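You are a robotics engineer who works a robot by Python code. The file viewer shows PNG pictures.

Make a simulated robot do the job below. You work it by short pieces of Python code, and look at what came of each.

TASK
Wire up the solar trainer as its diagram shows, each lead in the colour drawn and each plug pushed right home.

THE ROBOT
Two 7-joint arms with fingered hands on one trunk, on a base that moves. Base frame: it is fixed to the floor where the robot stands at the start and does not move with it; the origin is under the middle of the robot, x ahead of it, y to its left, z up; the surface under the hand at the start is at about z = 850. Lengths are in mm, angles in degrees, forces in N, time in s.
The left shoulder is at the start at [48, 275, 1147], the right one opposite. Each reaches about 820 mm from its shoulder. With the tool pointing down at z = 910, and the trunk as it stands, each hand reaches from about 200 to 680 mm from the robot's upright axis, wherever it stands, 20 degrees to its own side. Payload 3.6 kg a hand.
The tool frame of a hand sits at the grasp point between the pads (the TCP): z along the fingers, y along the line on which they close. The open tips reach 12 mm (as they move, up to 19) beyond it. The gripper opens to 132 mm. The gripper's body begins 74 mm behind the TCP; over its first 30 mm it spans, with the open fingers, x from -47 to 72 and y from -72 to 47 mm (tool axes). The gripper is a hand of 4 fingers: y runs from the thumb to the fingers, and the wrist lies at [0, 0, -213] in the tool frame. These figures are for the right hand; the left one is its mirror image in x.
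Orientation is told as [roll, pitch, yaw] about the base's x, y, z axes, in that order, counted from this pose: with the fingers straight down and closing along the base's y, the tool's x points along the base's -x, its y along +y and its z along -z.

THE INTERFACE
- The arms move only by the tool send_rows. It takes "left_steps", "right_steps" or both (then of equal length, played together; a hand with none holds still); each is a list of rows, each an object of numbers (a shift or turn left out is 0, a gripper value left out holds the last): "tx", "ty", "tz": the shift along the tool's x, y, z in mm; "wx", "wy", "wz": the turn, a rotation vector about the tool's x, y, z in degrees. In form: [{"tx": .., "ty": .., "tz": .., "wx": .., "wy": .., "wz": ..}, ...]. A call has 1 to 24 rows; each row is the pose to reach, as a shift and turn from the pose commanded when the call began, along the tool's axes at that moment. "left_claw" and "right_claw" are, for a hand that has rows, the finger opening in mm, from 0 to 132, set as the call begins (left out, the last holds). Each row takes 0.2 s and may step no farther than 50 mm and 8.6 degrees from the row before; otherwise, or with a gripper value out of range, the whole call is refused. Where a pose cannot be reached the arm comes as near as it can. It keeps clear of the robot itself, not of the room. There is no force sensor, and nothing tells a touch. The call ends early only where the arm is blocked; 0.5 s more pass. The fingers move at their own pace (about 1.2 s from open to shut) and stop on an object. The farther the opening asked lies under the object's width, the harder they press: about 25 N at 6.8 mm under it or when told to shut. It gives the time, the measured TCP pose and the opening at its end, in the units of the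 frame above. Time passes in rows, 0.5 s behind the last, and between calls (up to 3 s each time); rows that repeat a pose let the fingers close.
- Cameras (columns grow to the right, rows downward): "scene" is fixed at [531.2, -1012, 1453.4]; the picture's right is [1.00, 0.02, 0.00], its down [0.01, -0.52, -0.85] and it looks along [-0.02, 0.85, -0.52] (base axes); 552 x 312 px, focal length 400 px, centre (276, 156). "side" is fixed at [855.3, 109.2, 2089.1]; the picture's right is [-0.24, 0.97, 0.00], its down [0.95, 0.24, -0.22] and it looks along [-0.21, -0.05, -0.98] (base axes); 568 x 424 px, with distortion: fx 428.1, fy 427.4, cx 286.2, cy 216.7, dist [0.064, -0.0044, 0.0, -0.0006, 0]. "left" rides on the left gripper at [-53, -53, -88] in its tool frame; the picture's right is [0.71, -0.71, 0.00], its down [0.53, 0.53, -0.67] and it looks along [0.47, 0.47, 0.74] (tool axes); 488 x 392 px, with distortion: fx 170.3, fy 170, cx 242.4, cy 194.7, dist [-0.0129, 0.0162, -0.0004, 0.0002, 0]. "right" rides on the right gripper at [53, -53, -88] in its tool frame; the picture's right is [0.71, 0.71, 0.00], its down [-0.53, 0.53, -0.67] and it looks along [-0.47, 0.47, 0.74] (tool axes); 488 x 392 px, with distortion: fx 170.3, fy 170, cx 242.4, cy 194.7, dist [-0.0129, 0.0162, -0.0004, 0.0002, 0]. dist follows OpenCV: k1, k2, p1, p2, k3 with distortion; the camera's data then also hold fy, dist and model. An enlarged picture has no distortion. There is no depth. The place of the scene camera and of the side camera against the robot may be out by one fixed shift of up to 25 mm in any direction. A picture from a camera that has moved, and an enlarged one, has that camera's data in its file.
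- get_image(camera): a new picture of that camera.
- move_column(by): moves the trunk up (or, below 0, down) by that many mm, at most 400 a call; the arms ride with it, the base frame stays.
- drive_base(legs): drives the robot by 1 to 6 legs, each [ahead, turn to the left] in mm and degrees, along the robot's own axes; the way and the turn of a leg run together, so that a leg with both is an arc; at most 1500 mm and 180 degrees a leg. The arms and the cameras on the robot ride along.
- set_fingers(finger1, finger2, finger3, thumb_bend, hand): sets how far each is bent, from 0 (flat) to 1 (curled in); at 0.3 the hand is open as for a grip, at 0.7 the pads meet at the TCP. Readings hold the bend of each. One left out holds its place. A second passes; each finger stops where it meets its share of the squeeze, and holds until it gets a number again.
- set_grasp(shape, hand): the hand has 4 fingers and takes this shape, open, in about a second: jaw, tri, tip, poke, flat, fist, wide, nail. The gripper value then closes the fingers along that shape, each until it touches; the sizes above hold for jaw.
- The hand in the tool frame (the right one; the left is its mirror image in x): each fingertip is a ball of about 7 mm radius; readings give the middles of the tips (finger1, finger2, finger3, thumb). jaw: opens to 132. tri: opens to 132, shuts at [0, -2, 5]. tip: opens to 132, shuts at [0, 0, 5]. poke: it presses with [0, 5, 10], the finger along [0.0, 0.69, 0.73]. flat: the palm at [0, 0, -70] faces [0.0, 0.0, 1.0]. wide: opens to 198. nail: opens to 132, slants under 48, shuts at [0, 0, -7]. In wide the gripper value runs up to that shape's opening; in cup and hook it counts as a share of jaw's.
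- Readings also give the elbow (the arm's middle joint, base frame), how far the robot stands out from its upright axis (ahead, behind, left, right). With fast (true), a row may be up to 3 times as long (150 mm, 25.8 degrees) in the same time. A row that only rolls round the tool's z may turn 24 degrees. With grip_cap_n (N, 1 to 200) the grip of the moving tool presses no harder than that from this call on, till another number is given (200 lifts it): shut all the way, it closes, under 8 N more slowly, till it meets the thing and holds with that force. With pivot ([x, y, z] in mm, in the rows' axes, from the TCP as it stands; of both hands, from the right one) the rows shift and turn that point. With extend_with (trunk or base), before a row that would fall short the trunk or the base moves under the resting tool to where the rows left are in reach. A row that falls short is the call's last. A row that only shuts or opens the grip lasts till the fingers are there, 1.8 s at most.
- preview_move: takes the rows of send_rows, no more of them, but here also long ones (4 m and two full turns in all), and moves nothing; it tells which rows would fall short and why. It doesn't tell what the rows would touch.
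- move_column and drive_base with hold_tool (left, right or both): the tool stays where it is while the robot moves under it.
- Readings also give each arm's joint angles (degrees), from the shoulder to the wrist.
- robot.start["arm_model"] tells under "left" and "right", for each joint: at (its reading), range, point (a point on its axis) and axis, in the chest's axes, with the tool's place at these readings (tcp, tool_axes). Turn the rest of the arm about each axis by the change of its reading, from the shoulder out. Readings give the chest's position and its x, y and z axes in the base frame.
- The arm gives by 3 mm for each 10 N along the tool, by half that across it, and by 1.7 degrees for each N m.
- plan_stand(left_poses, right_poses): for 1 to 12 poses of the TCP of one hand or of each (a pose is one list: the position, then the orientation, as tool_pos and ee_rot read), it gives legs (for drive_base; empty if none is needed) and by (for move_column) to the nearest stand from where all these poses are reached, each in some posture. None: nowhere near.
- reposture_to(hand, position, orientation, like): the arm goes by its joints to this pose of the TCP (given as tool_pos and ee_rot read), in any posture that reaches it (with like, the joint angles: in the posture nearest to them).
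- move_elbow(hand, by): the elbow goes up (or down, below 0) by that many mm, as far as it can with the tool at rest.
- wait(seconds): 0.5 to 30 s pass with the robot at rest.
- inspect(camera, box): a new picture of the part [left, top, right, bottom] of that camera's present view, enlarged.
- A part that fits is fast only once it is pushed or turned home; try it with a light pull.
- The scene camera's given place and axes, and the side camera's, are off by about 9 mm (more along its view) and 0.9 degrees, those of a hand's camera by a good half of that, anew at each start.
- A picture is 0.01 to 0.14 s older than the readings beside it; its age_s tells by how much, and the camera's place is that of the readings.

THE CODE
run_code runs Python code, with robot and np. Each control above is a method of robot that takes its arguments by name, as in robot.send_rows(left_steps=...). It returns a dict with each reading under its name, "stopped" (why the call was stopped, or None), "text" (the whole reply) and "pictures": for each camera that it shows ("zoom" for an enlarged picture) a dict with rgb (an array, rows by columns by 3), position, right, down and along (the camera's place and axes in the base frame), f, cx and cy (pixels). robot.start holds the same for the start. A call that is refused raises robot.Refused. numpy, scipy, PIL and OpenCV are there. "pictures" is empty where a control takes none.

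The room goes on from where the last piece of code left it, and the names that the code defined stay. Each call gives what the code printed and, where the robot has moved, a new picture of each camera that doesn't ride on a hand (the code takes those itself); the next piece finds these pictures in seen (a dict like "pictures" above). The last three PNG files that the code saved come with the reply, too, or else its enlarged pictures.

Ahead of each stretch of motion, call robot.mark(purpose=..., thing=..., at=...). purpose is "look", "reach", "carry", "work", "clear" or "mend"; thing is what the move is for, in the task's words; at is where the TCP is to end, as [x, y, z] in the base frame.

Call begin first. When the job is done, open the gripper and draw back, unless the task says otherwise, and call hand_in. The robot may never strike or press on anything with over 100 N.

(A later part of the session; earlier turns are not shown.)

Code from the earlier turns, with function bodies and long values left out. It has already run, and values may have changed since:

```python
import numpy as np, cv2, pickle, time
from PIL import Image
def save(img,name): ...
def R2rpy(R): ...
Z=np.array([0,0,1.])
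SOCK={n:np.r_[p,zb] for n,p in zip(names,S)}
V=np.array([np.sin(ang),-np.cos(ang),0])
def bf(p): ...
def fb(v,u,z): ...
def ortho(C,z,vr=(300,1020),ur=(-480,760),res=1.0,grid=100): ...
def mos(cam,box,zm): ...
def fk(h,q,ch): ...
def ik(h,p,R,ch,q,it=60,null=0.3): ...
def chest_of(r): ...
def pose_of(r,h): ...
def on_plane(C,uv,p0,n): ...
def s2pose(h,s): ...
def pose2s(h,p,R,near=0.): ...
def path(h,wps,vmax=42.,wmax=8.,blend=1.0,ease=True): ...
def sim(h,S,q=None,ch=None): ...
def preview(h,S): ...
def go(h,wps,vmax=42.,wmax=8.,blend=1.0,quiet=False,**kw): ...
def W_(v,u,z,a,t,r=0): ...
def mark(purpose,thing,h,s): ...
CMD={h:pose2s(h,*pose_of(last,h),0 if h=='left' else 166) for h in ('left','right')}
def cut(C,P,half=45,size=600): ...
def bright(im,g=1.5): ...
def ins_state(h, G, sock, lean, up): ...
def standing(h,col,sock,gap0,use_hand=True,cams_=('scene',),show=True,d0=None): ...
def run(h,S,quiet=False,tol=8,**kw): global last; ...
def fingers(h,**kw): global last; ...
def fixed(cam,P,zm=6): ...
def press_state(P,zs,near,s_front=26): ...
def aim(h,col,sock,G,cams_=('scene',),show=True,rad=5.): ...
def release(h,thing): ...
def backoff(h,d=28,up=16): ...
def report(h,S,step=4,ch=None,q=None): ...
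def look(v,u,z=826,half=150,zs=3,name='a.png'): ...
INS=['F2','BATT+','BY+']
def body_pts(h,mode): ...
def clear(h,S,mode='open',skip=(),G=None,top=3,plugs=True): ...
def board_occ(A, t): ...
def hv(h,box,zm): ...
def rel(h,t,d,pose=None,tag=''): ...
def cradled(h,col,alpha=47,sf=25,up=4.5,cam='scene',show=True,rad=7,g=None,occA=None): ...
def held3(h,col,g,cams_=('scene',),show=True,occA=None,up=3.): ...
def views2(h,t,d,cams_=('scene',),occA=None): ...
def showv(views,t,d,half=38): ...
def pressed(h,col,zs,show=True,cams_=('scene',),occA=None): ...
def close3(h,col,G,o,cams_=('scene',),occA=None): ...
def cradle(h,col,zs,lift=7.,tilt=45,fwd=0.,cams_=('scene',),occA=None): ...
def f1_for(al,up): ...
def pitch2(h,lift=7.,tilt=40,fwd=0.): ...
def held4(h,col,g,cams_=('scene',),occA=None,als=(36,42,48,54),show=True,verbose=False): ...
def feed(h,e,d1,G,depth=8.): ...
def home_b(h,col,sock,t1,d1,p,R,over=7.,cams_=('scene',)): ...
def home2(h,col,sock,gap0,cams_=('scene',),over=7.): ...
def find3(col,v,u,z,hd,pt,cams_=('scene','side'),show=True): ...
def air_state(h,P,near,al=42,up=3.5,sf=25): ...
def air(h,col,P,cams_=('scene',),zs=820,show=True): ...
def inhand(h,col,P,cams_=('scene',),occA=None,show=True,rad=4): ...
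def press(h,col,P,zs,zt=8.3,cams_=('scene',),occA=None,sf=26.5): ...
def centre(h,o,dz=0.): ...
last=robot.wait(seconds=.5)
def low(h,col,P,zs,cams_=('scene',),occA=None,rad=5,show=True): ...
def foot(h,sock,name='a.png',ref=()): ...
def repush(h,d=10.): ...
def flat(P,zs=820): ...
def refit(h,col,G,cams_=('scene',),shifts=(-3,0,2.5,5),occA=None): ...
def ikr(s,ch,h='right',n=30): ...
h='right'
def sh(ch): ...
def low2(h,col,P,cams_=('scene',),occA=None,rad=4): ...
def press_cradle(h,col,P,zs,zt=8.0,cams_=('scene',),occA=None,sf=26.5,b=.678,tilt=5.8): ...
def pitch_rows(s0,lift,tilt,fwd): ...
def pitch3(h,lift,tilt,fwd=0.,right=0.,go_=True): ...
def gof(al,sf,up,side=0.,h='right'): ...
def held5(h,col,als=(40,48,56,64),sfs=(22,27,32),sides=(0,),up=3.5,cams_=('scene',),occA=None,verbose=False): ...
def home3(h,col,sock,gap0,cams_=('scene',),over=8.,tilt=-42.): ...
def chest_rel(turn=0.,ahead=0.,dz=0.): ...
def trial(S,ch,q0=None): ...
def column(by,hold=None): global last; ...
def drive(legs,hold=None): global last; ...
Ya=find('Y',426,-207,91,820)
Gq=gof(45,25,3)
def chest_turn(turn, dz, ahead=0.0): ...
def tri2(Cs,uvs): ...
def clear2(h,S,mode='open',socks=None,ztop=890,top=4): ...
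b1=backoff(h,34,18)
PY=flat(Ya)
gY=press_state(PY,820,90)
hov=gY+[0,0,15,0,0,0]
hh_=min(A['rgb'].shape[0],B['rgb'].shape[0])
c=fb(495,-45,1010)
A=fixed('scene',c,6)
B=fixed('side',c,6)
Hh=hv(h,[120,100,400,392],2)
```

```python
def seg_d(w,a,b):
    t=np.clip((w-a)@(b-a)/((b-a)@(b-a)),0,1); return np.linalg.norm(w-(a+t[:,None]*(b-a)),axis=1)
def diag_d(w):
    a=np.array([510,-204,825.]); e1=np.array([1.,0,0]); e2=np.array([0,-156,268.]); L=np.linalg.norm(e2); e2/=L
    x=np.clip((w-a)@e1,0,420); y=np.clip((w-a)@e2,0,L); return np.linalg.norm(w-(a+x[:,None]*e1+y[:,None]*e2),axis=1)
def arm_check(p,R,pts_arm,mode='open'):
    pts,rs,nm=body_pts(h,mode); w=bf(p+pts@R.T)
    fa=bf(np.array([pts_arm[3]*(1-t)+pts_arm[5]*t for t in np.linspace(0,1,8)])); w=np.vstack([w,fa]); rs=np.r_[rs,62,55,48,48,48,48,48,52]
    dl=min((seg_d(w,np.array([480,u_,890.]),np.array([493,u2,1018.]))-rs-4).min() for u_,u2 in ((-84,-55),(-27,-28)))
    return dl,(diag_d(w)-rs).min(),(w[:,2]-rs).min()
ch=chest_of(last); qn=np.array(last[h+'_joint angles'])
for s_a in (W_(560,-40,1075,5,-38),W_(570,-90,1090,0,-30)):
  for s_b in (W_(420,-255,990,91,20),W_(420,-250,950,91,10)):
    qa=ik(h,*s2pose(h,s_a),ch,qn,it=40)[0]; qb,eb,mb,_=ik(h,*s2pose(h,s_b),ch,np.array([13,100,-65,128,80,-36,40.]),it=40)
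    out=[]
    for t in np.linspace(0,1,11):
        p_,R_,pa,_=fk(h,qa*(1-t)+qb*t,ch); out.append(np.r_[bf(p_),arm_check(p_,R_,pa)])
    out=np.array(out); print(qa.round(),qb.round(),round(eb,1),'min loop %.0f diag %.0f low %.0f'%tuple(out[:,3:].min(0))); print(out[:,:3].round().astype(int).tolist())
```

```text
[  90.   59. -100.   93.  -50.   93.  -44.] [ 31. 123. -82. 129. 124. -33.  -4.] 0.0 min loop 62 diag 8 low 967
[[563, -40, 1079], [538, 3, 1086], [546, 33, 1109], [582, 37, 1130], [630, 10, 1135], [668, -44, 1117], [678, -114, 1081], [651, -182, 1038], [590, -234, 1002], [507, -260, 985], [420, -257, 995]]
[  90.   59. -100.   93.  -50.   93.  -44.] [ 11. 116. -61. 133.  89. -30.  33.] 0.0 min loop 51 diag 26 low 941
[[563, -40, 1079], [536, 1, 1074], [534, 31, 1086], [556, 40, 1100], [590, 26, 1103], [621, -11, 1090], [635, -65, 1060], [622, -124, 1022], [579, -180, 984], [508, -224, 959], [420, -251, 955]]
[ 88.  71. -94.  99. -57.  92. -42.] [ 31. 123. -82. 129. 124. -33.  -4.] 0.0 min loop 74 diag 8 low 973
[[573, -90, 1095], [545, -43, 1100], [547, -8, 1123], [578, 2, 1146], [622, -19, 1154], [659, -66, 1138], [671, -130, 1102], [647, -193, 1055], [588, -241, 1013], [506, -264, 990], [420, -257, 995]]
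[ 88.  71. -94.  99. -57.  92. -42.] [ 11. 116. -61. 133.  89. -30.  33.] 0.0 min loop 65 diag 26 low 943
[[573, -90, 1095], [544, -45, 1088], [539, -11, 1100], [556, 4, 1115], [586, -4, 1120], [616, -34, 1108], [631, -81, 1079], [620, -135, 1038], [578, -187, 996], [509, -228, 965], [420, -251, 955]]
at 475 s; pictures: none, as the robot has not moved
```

```python
res_=[]
for s_a in (W_(545,-10,1075,5,-38),W_(540,20,1075,5,-35)):
  qa=ik(h,*s2pose(h,s_a),ch,qn,it=40,null=.05)[0]
  for v_ in (360,390):
    for u_ in (-180,-230):
      for z_ in (930,970):
        for tl in (0,12):
          for hd in (91,115):
            s_b=W_(v_,u_,z_,hd,tl); qb,eb,mb,_=ik(h,*s2pose(h,s_b),ch,np.array([13,100,-65,128,70,-36,45.]),it=30)
            if eb>.5 or mb<3 or qb[5]>0: continue
            out=np.array([arm_check(*fk(h,qa*(1-t)+qb*t,ch)[:3]) for t in np.linspace(0,1,15)]).min(0)
            res_.append((min(out[0]+10,out[1]),bf(s_a[:3]).round(),(v_,u_,z_,hd,tl),qb.round(),out.round()))
res_.sort(key=lambda a:-a[0])
for r_ in res_[:10]: print(r_)
```

```text
(np.float64(61.38036413341116), array([ 545.,  -10., 1075.]), (390, -230, 970, 91, 12), array([  8., 122., -62., 141.,  88., -25.,  34.]), array([ 51.,  66., 960.]))
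(np.float64(59.53352040967857), array([ 540.,   20., 1075.]), (390, -230, 970, 115, 12), array([ 13., 119., -63., 139.,  93., -34.,   8.]), array([ 59.,  60., 956.]))
(np.float64(58.02760108257972), array([ 545.,  -10., 1075.]), (390, -230, 970, 115, 12), array([ 13., 119., -63., 139.,  93., -34.,   8.]), array([ 56.,  58., 956.]))
(np.float64(56.951056516085785), array([ 540.,   20., 1075.]), (390, -230, 970, 91, 12), array([  8., 122., -62., 141.,  88., -25.,  34.]), array([ 47.,  68., 960.]))
(np.float64(48.11731201316281), array([ 540.,   20., 1075.]), (390, -230, 930, 115, 12), array([ 11., 111., -64., 135.,  83., -34.,  14.]), array([ 41.,  48., 919.]))
(np.float64(46.69508926121159), array([ 545.,  -10., 1075.]), (390, -230, 930, 115, 12), array([ 11., 111., -64., 135.,  83., -34.,  14.]), array([ 47.,  47., 919.]))
(np.float64(37.480405108100676), array([ 545.,  -10., 1075.]), (390, -230, 930, 91, 12), array([  6., 113., -63., 137.,  75., -26.,  43.]), array([ 27.,  57., 923.]))
(np.float64(32.13126056299713), array([ 540.,   20., 1075.]), (390, -230, 930, 91, 12), array([  6., 113., -63., 137.,  75., -26.,  43.]), array([ 22.,  59., 923.]))
(np.float64(30.24208617147155), array([ 545.,  -10., 1075.]), (360, -230, 930, 115, 12), array([  6., 114., -65., 139.,  76., -29.,  19.]), array([ 20.,  65., 917.]))
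(np.float64(26.00835620814022), array([ 540.,   20., 1075.]), (360, -230, 930, 115, 12), array([  6., 114., -65., 139.,  76., -29.,  19.]), array([ 16.,  69., 917.]))
at 475 s; pictures: none, as the robot has not moved
```

```python
s_a=W_(545,-10,1075,5,-38); s_b=W_(392,-236,968,100,13)
qb,eb,mb,_=ik(h,*s2pose(h,s_b),ch,np.array([13,100,-65,128,70,-36,45.]),it=30); print(qb.round(),eb,mb)
go(h,[s_a],vmax=36)
qa=np.array(last[h+'_joint angles']); print(np.array([arm_check(*fk(h,qa*(1-t)+qb*t,ch)[:3]) for t in np.linspace(0,1,21)]).min(0))
p_,R_=s2pose(h,s_b); print(R2rpy(pose_of(last,h)[1]),last[h+'_ee_rot'])
```

```text
[ 11. 121. -64. 138.  96. -28.  17.] 6.0018030737506445e-12 6.21549424704466
t 475.9 at [ 545.   -11.1 1074.5] [  5.  -37.9   0.2] err [-0.  -1.1 -0.5] q [ 72  56 -72  96 -61 104 -30]
[ 55.04  50.24 955.54]
[ -0.2 -37.9 161. ] [-0.2, -37.9, 161.0]
at 476 s; pictures: scene, side
```

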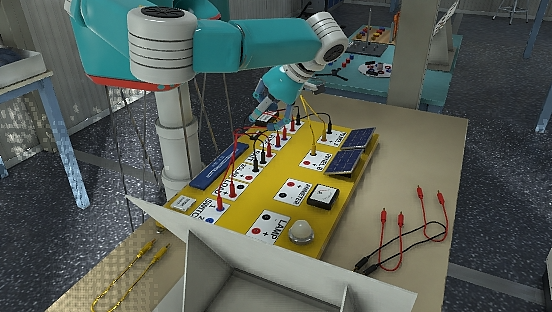

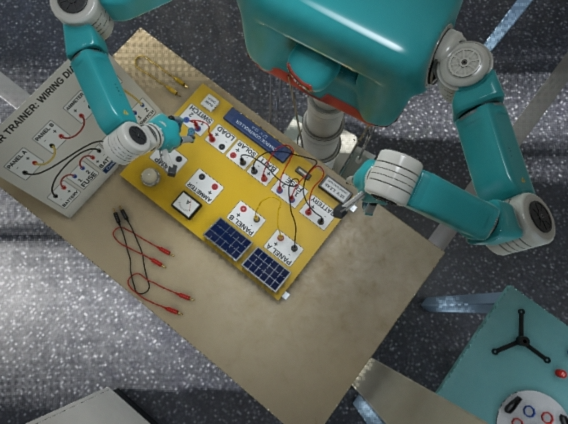

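```python
try:
    last=robot.reposture_to(hand=h,position=[float(a) for a in p_],orientation=[float(a) for a in R2rpy(R_)],like=[float(a) for a in qb])
    print(last['stopped'],last['clock'],last[h+'_joint angles'])
    m_=pose2s(h,*pose_of(last,h),s_b[3]); print(bf(m_[:3]),m_[3:]); CMD[h]=s_b.copy() if np.linalg.norm(m_[:3]-s_b[:3])<8 else m_
    print(last['trunk travel left (down, up)'],last[h+'_bend'])
    print(preview(h,path(h,[CMD[h],hov])+[gY]+pitch_rows(gY,5,40,0)))
except robot.Refused as ex: print('refused',ex)
```

```text
None 480.7 [11.6, 121.1, -64.5, 137.6, 97.1, -27.6, 16.1]
[ 391.98 -236.05  968.24] [100.23  13.1    0.  ]
[-561.0, 115.0] [0.51, 0.64, 1.0, 0.64]
every row is in reach
at 481 s; pictures: scene, side
```

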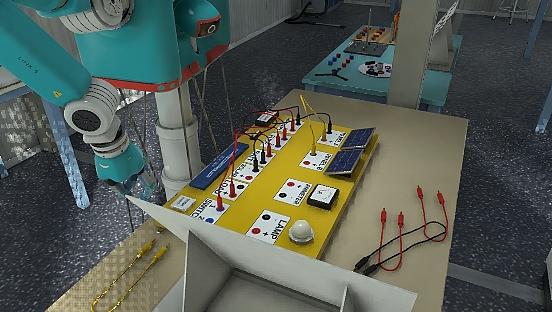

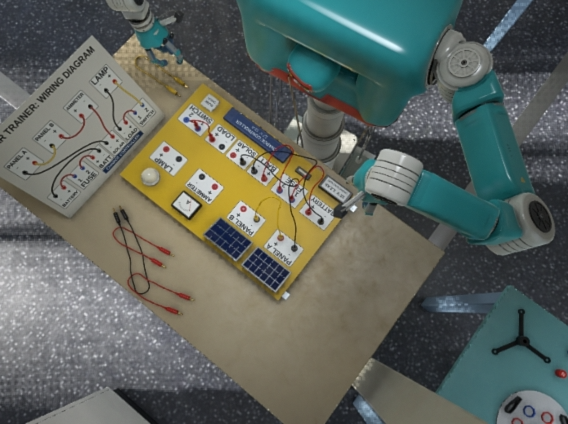

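```python
wps=[hov+np.r_[-V*6+Z*40,2,2,0],hov]
S=path(h,[CMD[h]]+wps,vmax=34); print(clear(h,S+[gY],'open'),clear(h,pitch_rows(gY,5,41,0),'cradle'))
o_=sim(h,S+[gY]+pitch_rows(gY,5,41,0)); print(np.array([arm_check(*s2pose(h,s),x[3]) for s,x in zip(S+[gY]+pitch_rows(gY,5,41,0),o_)]).min(0))
go(h,wps,vmax=34)
P=low(h,'Y',PY,820)
```

```text
[(1.7, 'table', 6, 'c5'), (13.8, 'board', 6, 'c1'), (53.8, 'dusk', 6, 'c0')] [(3.2, 'table', 0, 'c5'), (16.0, 'board', 0, 'c1'), (57.3, 'dusk', 0, 'c1')]
[113.73  29.16 821.7 ]
t 482.2 at [ 427.9 -248.7  842.9] [91.3  5.   0.2] err [ 0.7  0.7 -0.8] q [  8  94 -63 122  61 -39  50]
low [(0.64, 0.87, 0.74)] moved [0.3 1.8 0.1] t 482.2 al 4.7 side -0.2 sf 27.3 up -17.4 y -0.7 sep 33.6 r1 37.5
   pin y at finger 1: -0.5
at 482 s; pictures: scene, side, a.png
```

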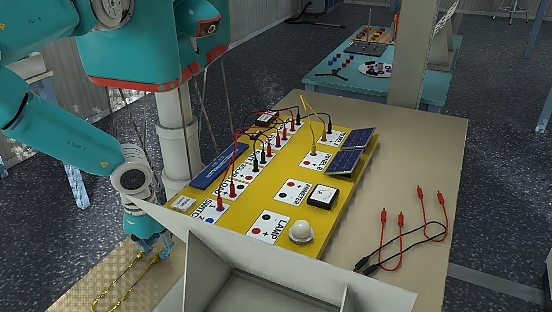

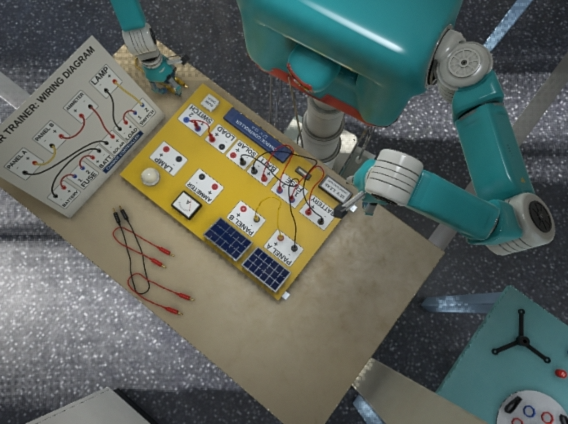

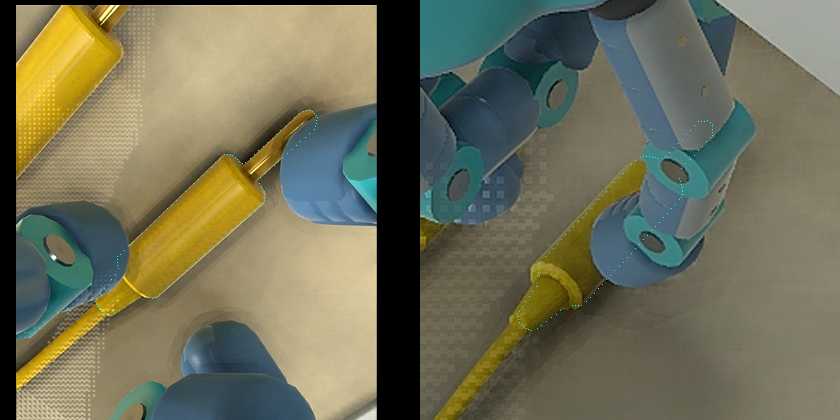

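```python
G,o=press_cradle(h,'Y',P,820,zt=8.1,sf=26.5)
print(last['right_fingertips'],last['right_bend'])
```

```text
t 483.1 at [ 426.5 -249.9  829.3] [91.2  6.  -0.1] err [-0.2 -1.   0.6] q [  8  92 -64 119  61 -37  49]
t 484.7 f1 r 37.5 z 5.2 | f2 12.2 z 4.8 | th -12.2 z 5.3 [0.51, 0.67, 1.0, 0.66]
pressed(14) [(0.21, 0.93, 0.81), (0.0, 0.41, 0.67)] t 484.7 al 21.3 side -0.5 sf 27.9 up 3.1 y 0.4 sep 24.4 r1 37.5
[[37.5, 0.3, 5.2], [-0.1, 12.2, 4.8], [17.3, 0.1, -38.8], [0.1, -12.2, 5.3]] [0.51, 0.67, 1.0, 0.66]
at 485 s; pictures: scene, side, a.png
```

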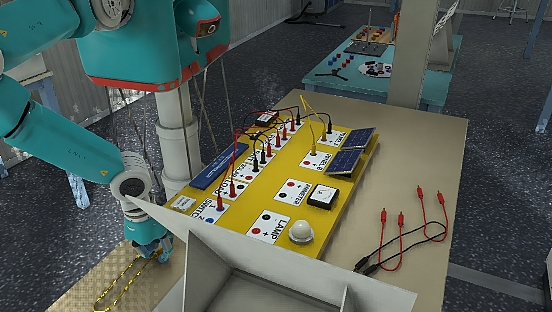

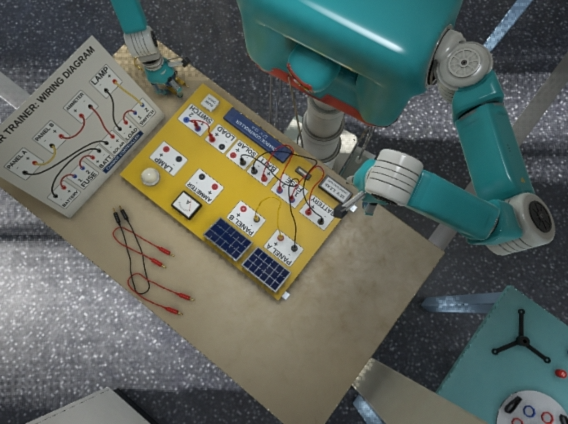

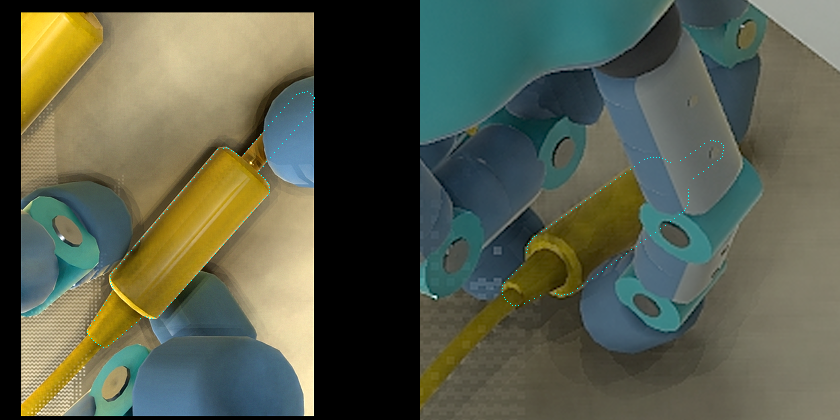

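```python
pitch2(h,5.,40)
G,o=held5(h,'Y',als=(32,40,48),sfs=(27,),sides=(0,),verbose=True); print(last['right_fingertips'])
```

```text
t 486.4 at [ 426.4 -249.   833.3] [91.3 39.8 -0.2] err [-0.2 -0.  -0.4] q [ -8  87 -49  94 144 -43 -38]
   4.05 t 486.4 al 39.5 side -1.8 sf 27.4 up 3.2 y 0.0 sep 24.4 r1 37.5
   3.03 t 486.4 al 41.9 side -0.6 sf 27.4 up 3.6 y -0.2 sep 24.4 r1 37.5
held5 [(0.57, 0.81, 0.38), (0.71, 0.43, 0.0)] t 486.4 al 39.6 side -1.7 sf 27.3 up 3.3 y -0.0 sep 24.4 r1 37.5
[[37.5, 0.3, 5.2], [-0.1, 12.2, 4.8], [17.3, 0.1, -38.8], [0.1, -12.2, 5.3]]
at 486 s; pictures: scene, side, a.png
```

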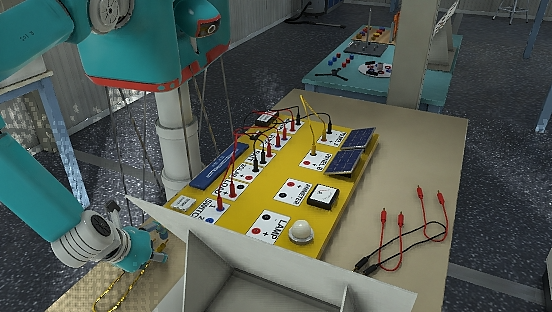

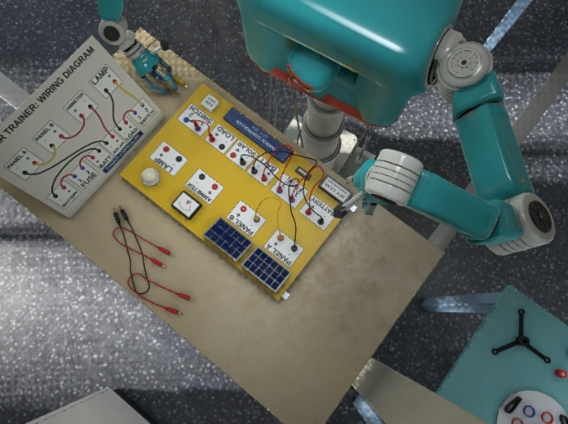

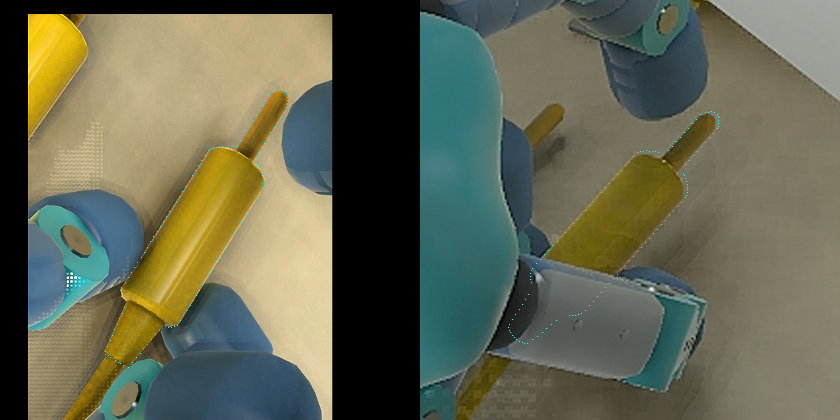

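```python
def full(S,mode='grip',G_=None,step=2,ch=None,q=None):
    o_=report(h,S,0,ch=ch,q=q); out=np.array([arm_check(*s2pose(h,s),x[3],mode) for s,x in zip(S,o_)])
    if step:
        for i in list(range(0,len(S),step))+[len(S)-1]: print(bf(S[i][:3]).round().astype(int),S[i][3:5].round(),o_[i][0].round().astype(int),round(o_[i][1],1),out[i,:2].round(),bf(o_[i][3][3]).round().astype(int))
    print('min loop/diag',out[:,:2].min(0).round(),clear(h,S[1:],mode,G=G_,top=3)); return o_
Gq=gof(45,27,3); hs=ins_state(h,Gq,'SW2',0,8)
wps=[W_(432,-232,880,84,28),W_(478,-190,935,48,2),W_(562,-150,972,18,-24),W_(505,-134,950,3,-42),hs+[0,0,22,0,0,0],hs]
S=path(h,[CMD[h]]+wps); o_=full(S,G_=Gq); print(preview(h,S))
```

```text
rows 18 max err 0.0 min margin 11
[ 428 -244  846] [89. 37.] [-12  89 -44 100 138 -38 -29] 0.0 [138.  45.] [ 265 -410 1259]
[ 438 -227  886] [79. 25.] [ -5 101 -51 119 111 -21  14] 0.0 [114.  31.] [ 284 -406 1323]
[ 454 -212  906] [67. 16.] [  2 102 -52 129  72 -29  69] 0.0 [96. 32.] [ 293 -403 1331]
[ 470 -198  925] [55.  7.] [  8  97 -47 133  66 -51  93] 0.0 [66. 46.] [ 306 -403 1307]
[ 494 -182  942] [42. -3.] [ 19  86 -45 130  71 -74 106] 0.0 [30. 61.] [ 340 -393 1260]
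[ 527 -167  956] [ 31. -13.] [ 34  77 -51 119  79 -90 116] 0.0 [55. 80.] [ 395 -363 1234]
[ 552 -152  968] [ 19. -23.] [ 49  70 -63 105  91 -96 123] 0.0 [69. 97.] [ 444 -330 1242]
[ 527 -140  958] [  9. -35.] [ 56  68 -76  98 103 -95 130] 0.0 [ 52. 100.] [ 464 -312 1248]
[ 483 -131  915] [  1. -44.] [ 55  65 -85  94 110 -89 132] 0.0 [18. 82.] [ 467 -304 1229]
[ 477 -130  901] [  0. -45.] [ 54  63 -88  92 111 -87 132] 0.0 [13. 75.] [ 469 -300 1223]
min loop/diag [13. 29.] [(8.0, 'board', 16, 'pin'), (16.6, 'SW1', 16, 'c10'), (38.0, 'table', 16, 'pin')]
every row is in reach
at 486 s; pictures: scene, side
```

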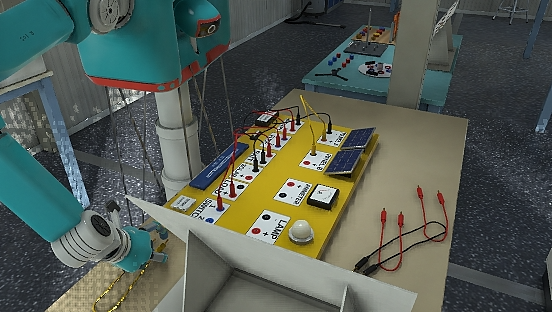

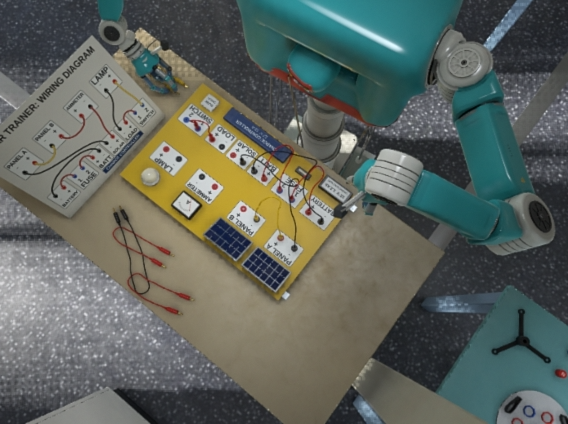

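```python
fingers(h,finger1=.611); G,o=held5(h,'Y',als=(41,47),sfs=(27,),sides=(0,)); i0=np.array(Image.open('a.png'))
assert o['up']>.4 and o['sf']>21
fingers(h,finger2=.683,thumb_bend=.683); G,o=held5(h,'Y',als=(o['al']-2,o['al']+3),sfs=(o['sf'],),sides=(-5,0,4)); save(np.vstack([i0,np.array(Image.open('a.png'))]),'b.png')
hs=ins_state(h,G,'SW2',0,8)
wps=[W_(432,-232,880,84,28),W_(478,-190,935,48,2),W_(578,-146,982,18,-24),W_(505,-134,950,3,-42),hs+[0,0,22,0,0,0],hs]
if o['sep']>19.2 and 0<o['up']<5.5:
    mark('carry','yellow lead to SWITCH 2',h,hs); go(h,wps)
    e,d1,G,views=aim(h,'Y','SW2',G); _=rel(h,SOCK['SW2']+e,d1)
    look(420,-220,z=826,half=110,zs=4,name='c.png')
```

```text
t 487.3 f1 r 21.7 z 4.8 | f2 12.2 z 4.8 | th -12.2 z 5.3 [0.61, 0.67, 1.0, 0.67]
held5 [(0.53, 0.49, 0.56), (0.96, 0.38, 0.0)] t 487.3 al 45.1 side -2.3 sf 26.8 up 3.0 y -0.1 sep 24.4 r1 21.7
t 488.6 f1 r 21.7 z 4.8 | f2 9.3 z 4.3 | th -9.1 z 4.9 [0.61, 0.68, 1.0, 0.68]
held5 [(0.58, 0.53, 0.49), (0.81, 0.24, 0.0)] t 488.6 al 46.3 side -0.8 sf 27.4 up 2.9 y -0.2 sep 18.4 r1 21.7
at 489 s; pictures: scene, side, a.png, b.png
```

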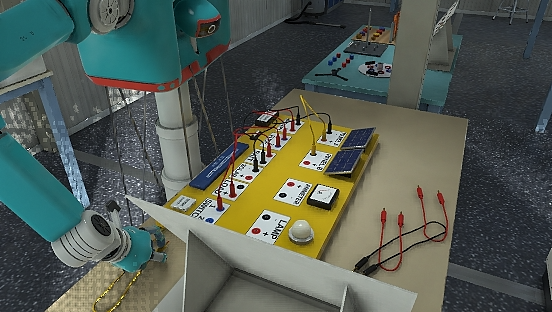

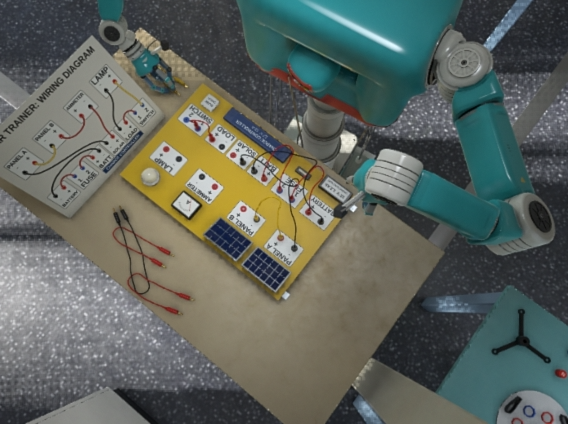

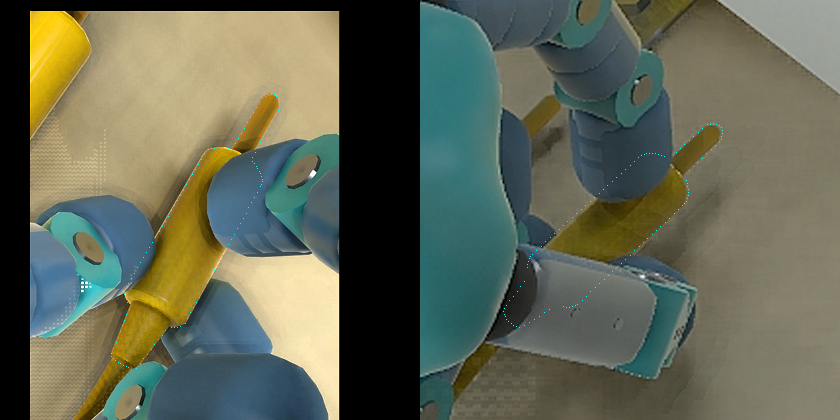

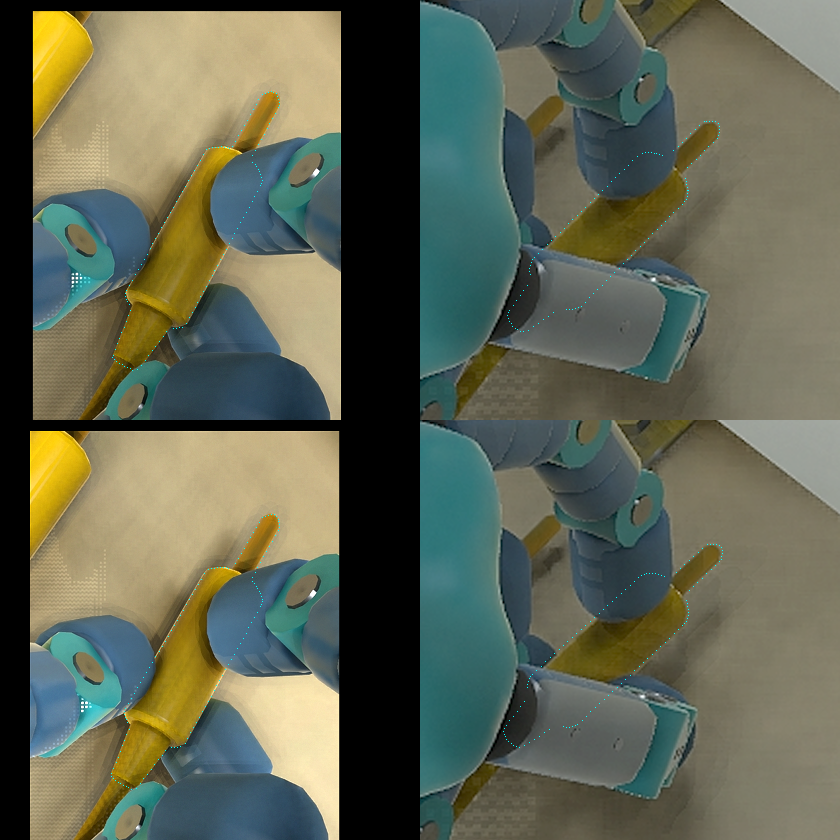

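```python
mark('carry','yellow lead to SWITCH 2',h,hs); go(h,wps); print(last['right_fingertips'])
e,d1,G,views=aim(h,'Y','SW2',G); _=rel(h,SOCK['SW2']+e,d1)
look(420,-220,z=826,half=110,zs=4,name='c.png')
```

```text
t 492.8 at [ 477.3 -130.2  899.1] [  0.3 -43.8  -0.9] err [ 0.8 -0.2 -1.7] q [ 40  61 -66  94 100 -98 136]
[[21.7, -0.4, 4.8], [0.1, 9.3, 4.3], [17.3, 0.1, -38.8], [0.2, -9.1, 4.9]]
t 492.8 pnp [-1.   1.5  0.6] 2 | tip-socket [-0.49 -0.51  7.22] lean [-0.1 -0.1] [(0.94, 0.37, 0.58), (1.0, 0.19, 0.05)] | in hand [32.  -0.7 34.7] shift [-0.2  0.   0.7] off [ 1.7 -0.3 -1.6]
 t 492.8 al 46.3 side -0.8 sf 26.5 up 1.6 y 0.0 sep 18.4 r1 21.7
at 493 s; pictures: scene, side, a.png, c.png
```

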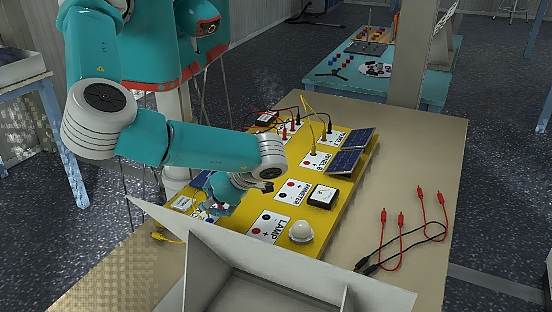

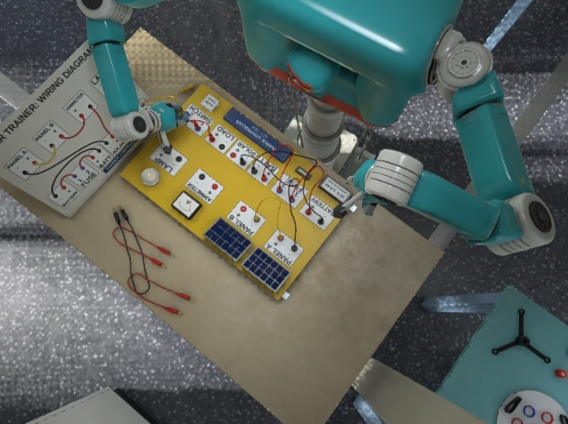

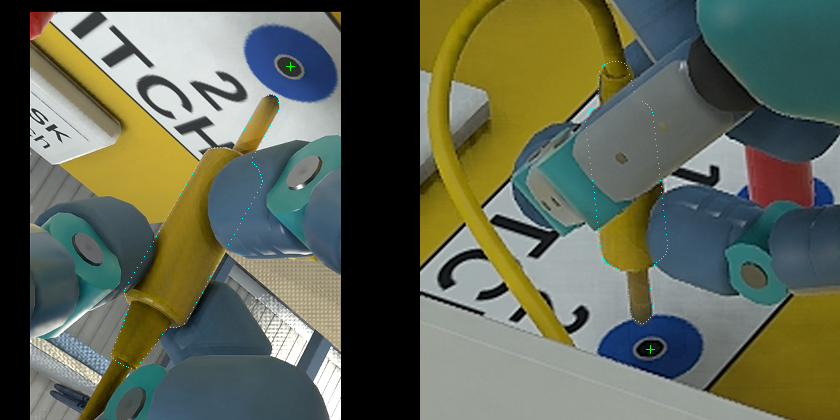

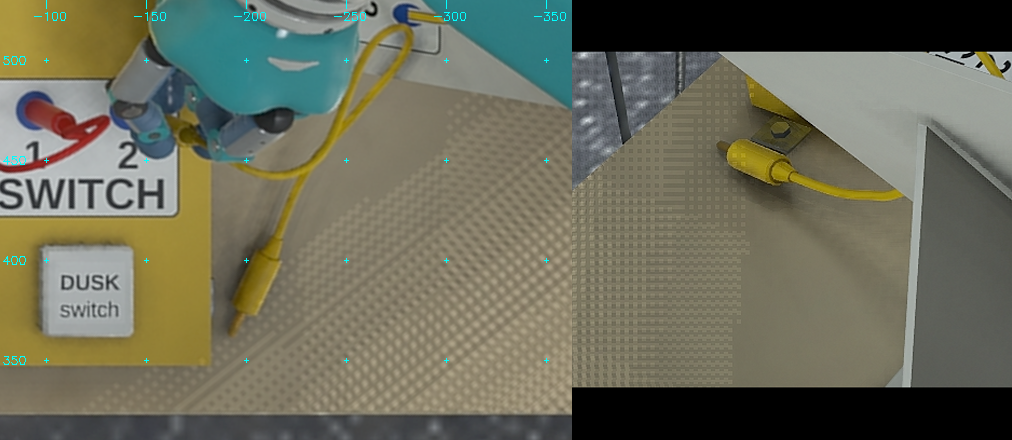

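```python
hs=ins_state(h,G,'SW2',0,8)
wps=[W_(480,-150,942,12,-34),W_(448,-215,932,58,4),W_(408,-318,965,90,25),W_(398,-350,1126,100,22),W_(412,-305,1055,92,22),W_(446,-232,968,66,10),W_(488,-160,945,22,-24),hs+[0,0,22,0,0,0],hs]
S=path(h,[CMD[h]]+wps,blend=.8); o_=full(S,G_=G); print(len(S),preview(h,S))
```

```text
rows 35 max err 0.0 min margin 6
[ 477 -135  911] [  3. -41.] [ 45  64 -71  98 101 -95 135] 0.0 [15. 67.] [ 445 -317 1203]
[ 477 -154  940] [ 15. -31.] [ 52  73 -77 112  96 -89 131] 0.0 [34. 82.] [ 437 -337 1253]
[ 469 -172  939] [ 27. -21.] [ 51  81 -80 123  85 -81 125] 0.0 [17. 71.] [ 414 -358 1277]
[ 461 -189  936] [ 39. -11.] [ 47  89 -80 132  73 -71 116] 0.0 [25. 61.] [ 377 -379 1300]
[ 453 -206  933] [51. -1.] [ 40  99 -80 136  65 -55 103] 0.0 [66. 51.] [ 334 -394 1331]
[ 440 -235  938] [64.  8.] [ 34 110 -82 135  70 -35  77] 0.0 [123.  41.] [ 292 -395 1373]
[ 424 -277  952] [77. 17.] [ 32 118 -88 127 113 -24  15] 0.0 [175.  43.] [ 265 -388 1406]
[ 408 -319  981] [90. 24.] [  44  122 -100  115  142  -40  -31] 0.0 [231.  58.] [ 242 -385 1416]
[ 402 -337 1061] [96. 23.] [ 54 133 -97 116 137 -58 -29] 0.0 [269.  62.] [ 191 -368 1441]
[ 406 -323 1084] [95. 22.] [ 59 136 -96 120 133 -62 -21] 0.0 [261.  66.] [ 172 -364 1440]
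[ 424 -279 1024] [83. 18.] [ 54 129 -97 129 120 -41   6] 0.0 [195.  55.] [ 208 -376 1432]
[ 443 -240  978] [69. 11.] [ 43 118 -88 136  86 -34  57] 0.0 [139.  50.] [ 264 -388 1405]
[ 456 -215  963] [56.  2.] [ 44 107 -82 138  71 -50  92] 0.0 [90. 56.] [ 309 -394 1365]
[ 468 -195  956] [43. -8.] [ 47  95 -78 135  74 -68 110] 0.0 [41. 63.] [ 358 -386 1322]
[ 480 -174  950] [ 31. -17.] [ 51  84 -78 126  83 -79 122] 0.0 [21. 72.] [ 404 -364 1288]
[ 486 -155  942] [ 19. -27.] [ 55  75 -81 115  93 -85 129] 0.0 [36. 82.] [ 438 -339 1267]
[ 480 -139  930] [  7. -37.] [ 57  69 -85 104 104 -87 133] 0.0 [20. 86.] [ 459 -318 1252]
[ 477 -130  901] [  0. -44.] [ 56  64 -89  94 110 -85 133] 0.0 [13. 76.] [ 470 -301 1230]
[ 477 -130  901] [  0. -44.] [ 56  64 -89  94 110 -85 133] 0.0 [13. 76.] [ 470 -301 1230]
min loop/diag [13. 40.] [(8.0, 'board', 33, 'pin'), (17.1, 'SW1', 33, 'c10'), (38.0, 'table', 33, 'pin')]
35 every row is in reach
at 493 s; pictures: scene, side
```

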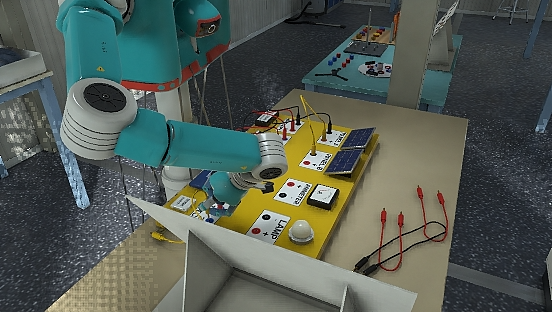

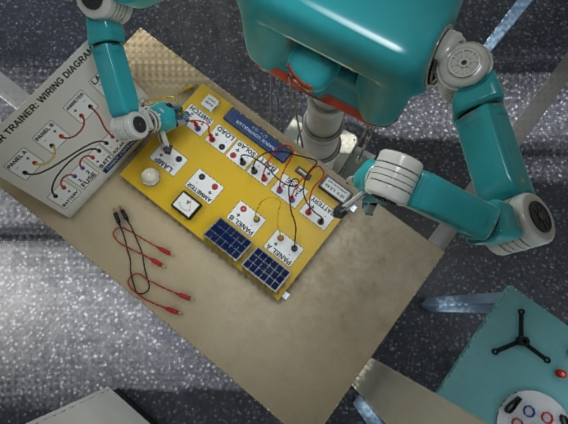

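```python
w1=[W_(480,-150,942,12,-34),W_(448,-215,932,58,4),W_(410,-318,970,90,25),W_(402,-350,1118,98,22)]
mark('mend','yellow lead, loose end laid clear of the board',h,w1[-1])
go(h,w1,vmax=38); print(last['right_fingertips'])
A=mos('scene',[20,130,204,312],3); B=mos('side',[70,0,230,130],4)
hh_=min(A['rgb'].shape[0],B['rgb'].shape[0]); save(bright(np.hstack([A['rgb'][-hh_:],B['rgb'][:hh_]]),1.3),'a.png')
```

```text
t 497.4 at [ 402.  -350.2 1118.4] [97.8 22.1  0.4] err [ 0.  -0.2  0.4] q [ 38 139 -80 113 146 -64 -36]
[[21.7, -0.4, 4.8], [0.1, 9.3, 4.3], [17.3, 0.1, -38.8], [0.2, -9.1, 4.9]]
at 499 s; pictures: scene, side, a.png
```

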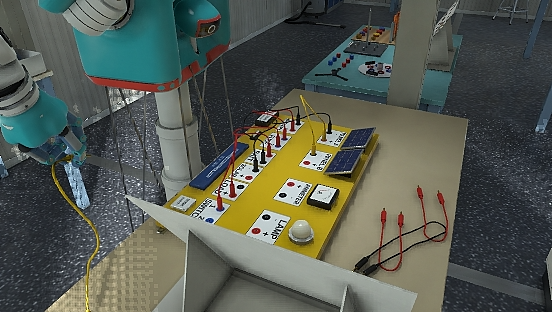

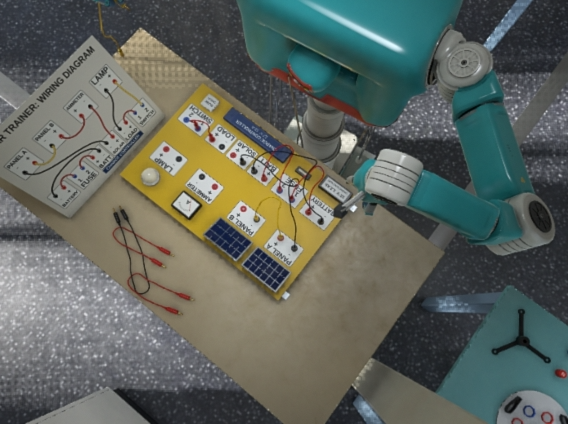

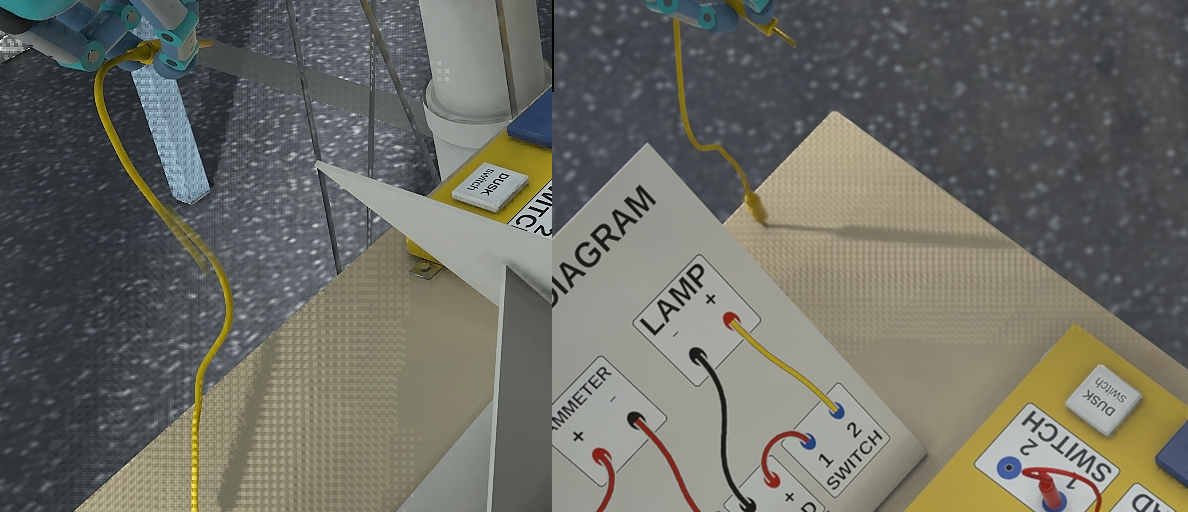

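```python
B=mos('side',[85,20,180,91],6); tp=bf(on_plane(B,np.array([(123.25-85)*6,(56.25-20)*6]),Z*822,Z)); print(tp)
im=ortho(B,822,vr=(310,500),ur=(-480,-300),res=.4,grid=50); save(bright(np.hstack([im,cv2.resize(B['rgb'],(635,im.shape[0]))]),1.3),'a.png')
```

```text
[ 434.39 -439.4   822.  ]
at 499 s; pictures: a.png
```

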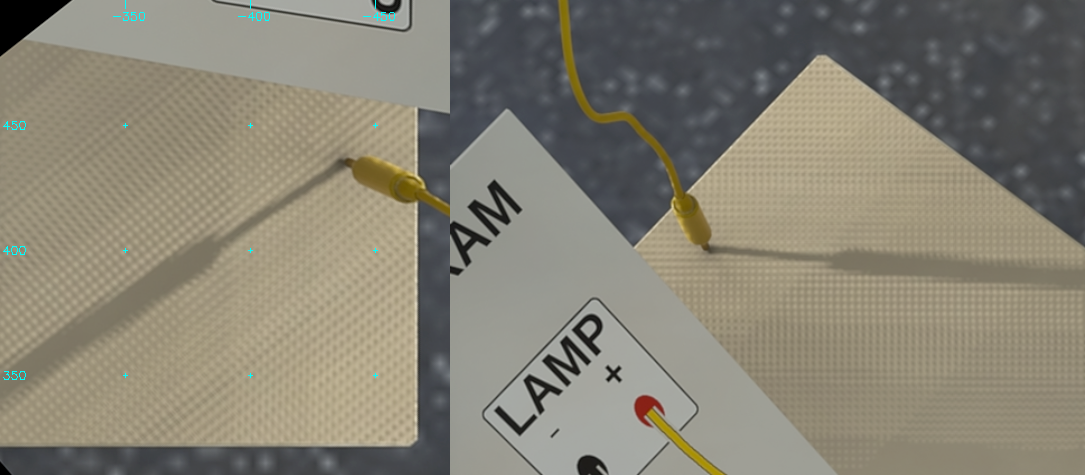

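```python
w2=[W_(384,-338,1142,98,22),W_(358,-320,1136,98,22),W_(362,-285,1104,94,23),W_(392,-252,1040,86,22),W_(440,-226,962,68,12),W_(488,-160,945,22,-24),hs+[0,0,22,0,0,0],hs]
S=path(h,[CMD[h]]+w2,vmax=34,blend=.6); o_=full(S,G_=G,step=3); pv=preview(h,S); print(len(S),pv)
assert 'every row' in pv
mark('carry','yellow lead to SWITCH 2',h,hs); run(h,S); print(last['right_fingertips'])
e,d1,G,views=aim(h,'Y','SW2',G); _=rel(h,SOCK['SW2']+e,d1)
look(420,-280,z=826,half=130,zs=4,name='c.png')
```

```text
rows 21 max err 3.3 min margin 0
[ 392 -343 1130] [98. 22.] [ 48 142 -85 116 141 -68 -32] 0.0 [301.  98.] [ 165 -342 1474]
[ 368 -279 1092] [93. 23.] [ 54 145 -94 132 134 -56 -18] 0.0 [243. 120.] [ 139 -339 1465]
[ 410 -242 1010] [79. 18.] [ 45 128 -93 137 112 -32  18] 0.0 [164.  82.] [ 220 -375 1437]
[ 448 -215  959] [60.  6.] [ 39 109 -80 139  70 -43  86] 0.0 [103.  57.] [ 298 -395 1372]
[ 468 -188  952] [42. -9.] [ 44  92 -74 134  74 -71 113] 0.0 [32. 67.] [ 364 -384 1309]
[ 486 -162  945] [ 23. -23.] [ 52  78 -77 119  88 -85 127] 0.0 [34. 79.] [ 425 -350 1268]
[ 480 -138  929] [  6. -39.] [ 56  68 -84 102 105 -87 134] 0.0 [19. 86.] [ 459 -317 1247]
[ 477 -130  901] [  0. -44.] [ 56  64 -89  94 110 -86 133] 0.0 [13. 76.] [ 469 -302 1229]
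min loop/diag [13. 56.] [(8.0, 'board', 19, 'pin'), (17.1, 'SW1', 19, 'c10'), (38.0, 'table', 19, 'pin')]
21 right hand would fall short: row 2, 3 (row 2: joint 2 at its end (1 is at the shoulder); short by 3.0 mm and 0.0 degrees; another posture of the arm reaches the last pose; with extend_with the robot looks for a place from which the rows are in reach)
Traceback (most recent call last):
  File "code281", line 3, in <module>
    assert 'every row' in pv
           ^^^^^^^^^^^^^^^^^
AssertionError
at 499 s; pictures: scene, side
```

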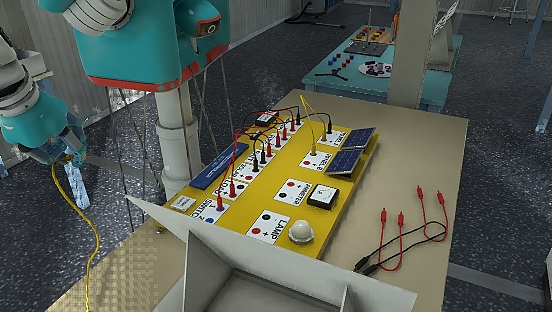

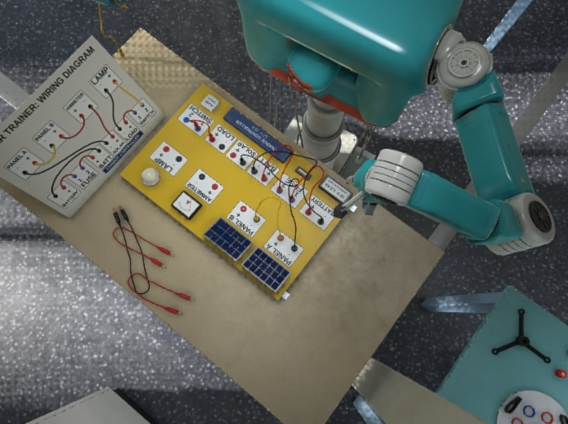

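```python
w2=[W_(384,-338,1142,100,30),W_(356,-320,1138,102,33),W_(360,-285,1104,98,31),W_(392,-252,1040,88,25),W_(440,-226,962,68,12),W_(488,-160,945,22,-24),hs+[0,0,22,0,0,0],hs]
S=path(h,[CMD[h]]+w2,vmax=32,blend=.5); o_=full(S,G_=G,step=3); pv=preview(h,S); print(len(S),pv)
assert 'every row' in pv and len(S)<=24
mark('carry','yellow lead to SWITCH 2',h,hs); run(h,S); print(last['right_fingertips'])
e,d1,G,views=aim(h,'Y','SW2',G); _=rel(h,SOCK['SW2']+e,d1)
look(420,-280,z=826,half=130,zs=4,name='c.png')
```

```text
rows 22 max err 0.0 min margin 3
[ 393 -344 1129] [99. 26.] [ 49 140 -86 113 144 -71 -35] 0.0 [302.  96.] [ 171 -349 1467]
[ 362 -285 1102] [98. 31.] [  62  143 -100  125  139  -67  -28] 0.0 [257. 122.] [ 136 -351 1444]
[ 400 -248 1026] [84. 23.] [  56  132 -101  134  123  -39    0] 0.0 [180.  90.] [ 193 -373 1434]
[ 443 -222  961] [65. 10.] [ 42 113 -87 138  75 -36  74] 0.0 [117.  56.] [ 283 -393 1386]
[ 462 -196  954] [47. -5.] [ 46  97 -80 137  71 -63 107] 0.0 [49. 64.] [ 347 -389 1330]
[ 481 -169  947] [ 28. -19.] [ 52  81 -79 124  84 -81 124] 0.0 [22. 75.] [ 412 -359 1283]
[ 482 -145  934] [ 11. -34.] [ 57  71 -84 107 100 -86 133] 0.0 [24. 85.] [ 453 -324 1257]
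[ 477 -130  901] [  0. -44.] [ 57  64 -90  94 111 -85 133] 0.0 [13. 76.] [ 471 -301 1232]
[ 477 -130  901] [  0. -44.] [ 57  64 -90  94 111 -85 133] 0.0 [13. 76.] [ 471 -301 1232]
min loop/diag [13. 56.] [(8.0, 'board', 20, 'pin'), (17.1, 'SW1', 20, 'c10'), (38.0, 'table', 20, 'pin')]
22 every row is in reach
t 504.2 at [ 476.7 -131.1  899.7] [  0.2 -43.7  -0.5] err [-0.2 -1.  -1.4] q [  36   60  -59   94   97 -102  137]
[[21.7, -0.4, 4.8], [0.4, 8.9, 4.3], [17.3, 0.1, -38.8], [0.2, -9.1, 4.9]]
t 504.2 pnp [-0.8  0.7 -0.5] 2 | tip-socket [-0.35  0.42  7.13] lean [-0.5  0.8] [(0.96, 0.47, 0.62), (1.0, 0.18, 0.1)] | in hand [31.8 -1.5 35. ] shift [-0.2 -0.8  0.3] off [ 1.7 -0.4 -1.6]
 t 504.2 al 46.8 side -1.3 sf 27.1 up 2.6 y -0.9 sep 18.0 r1 21.7
at 504 s; pictures: scene, side, a.png, c.png
```

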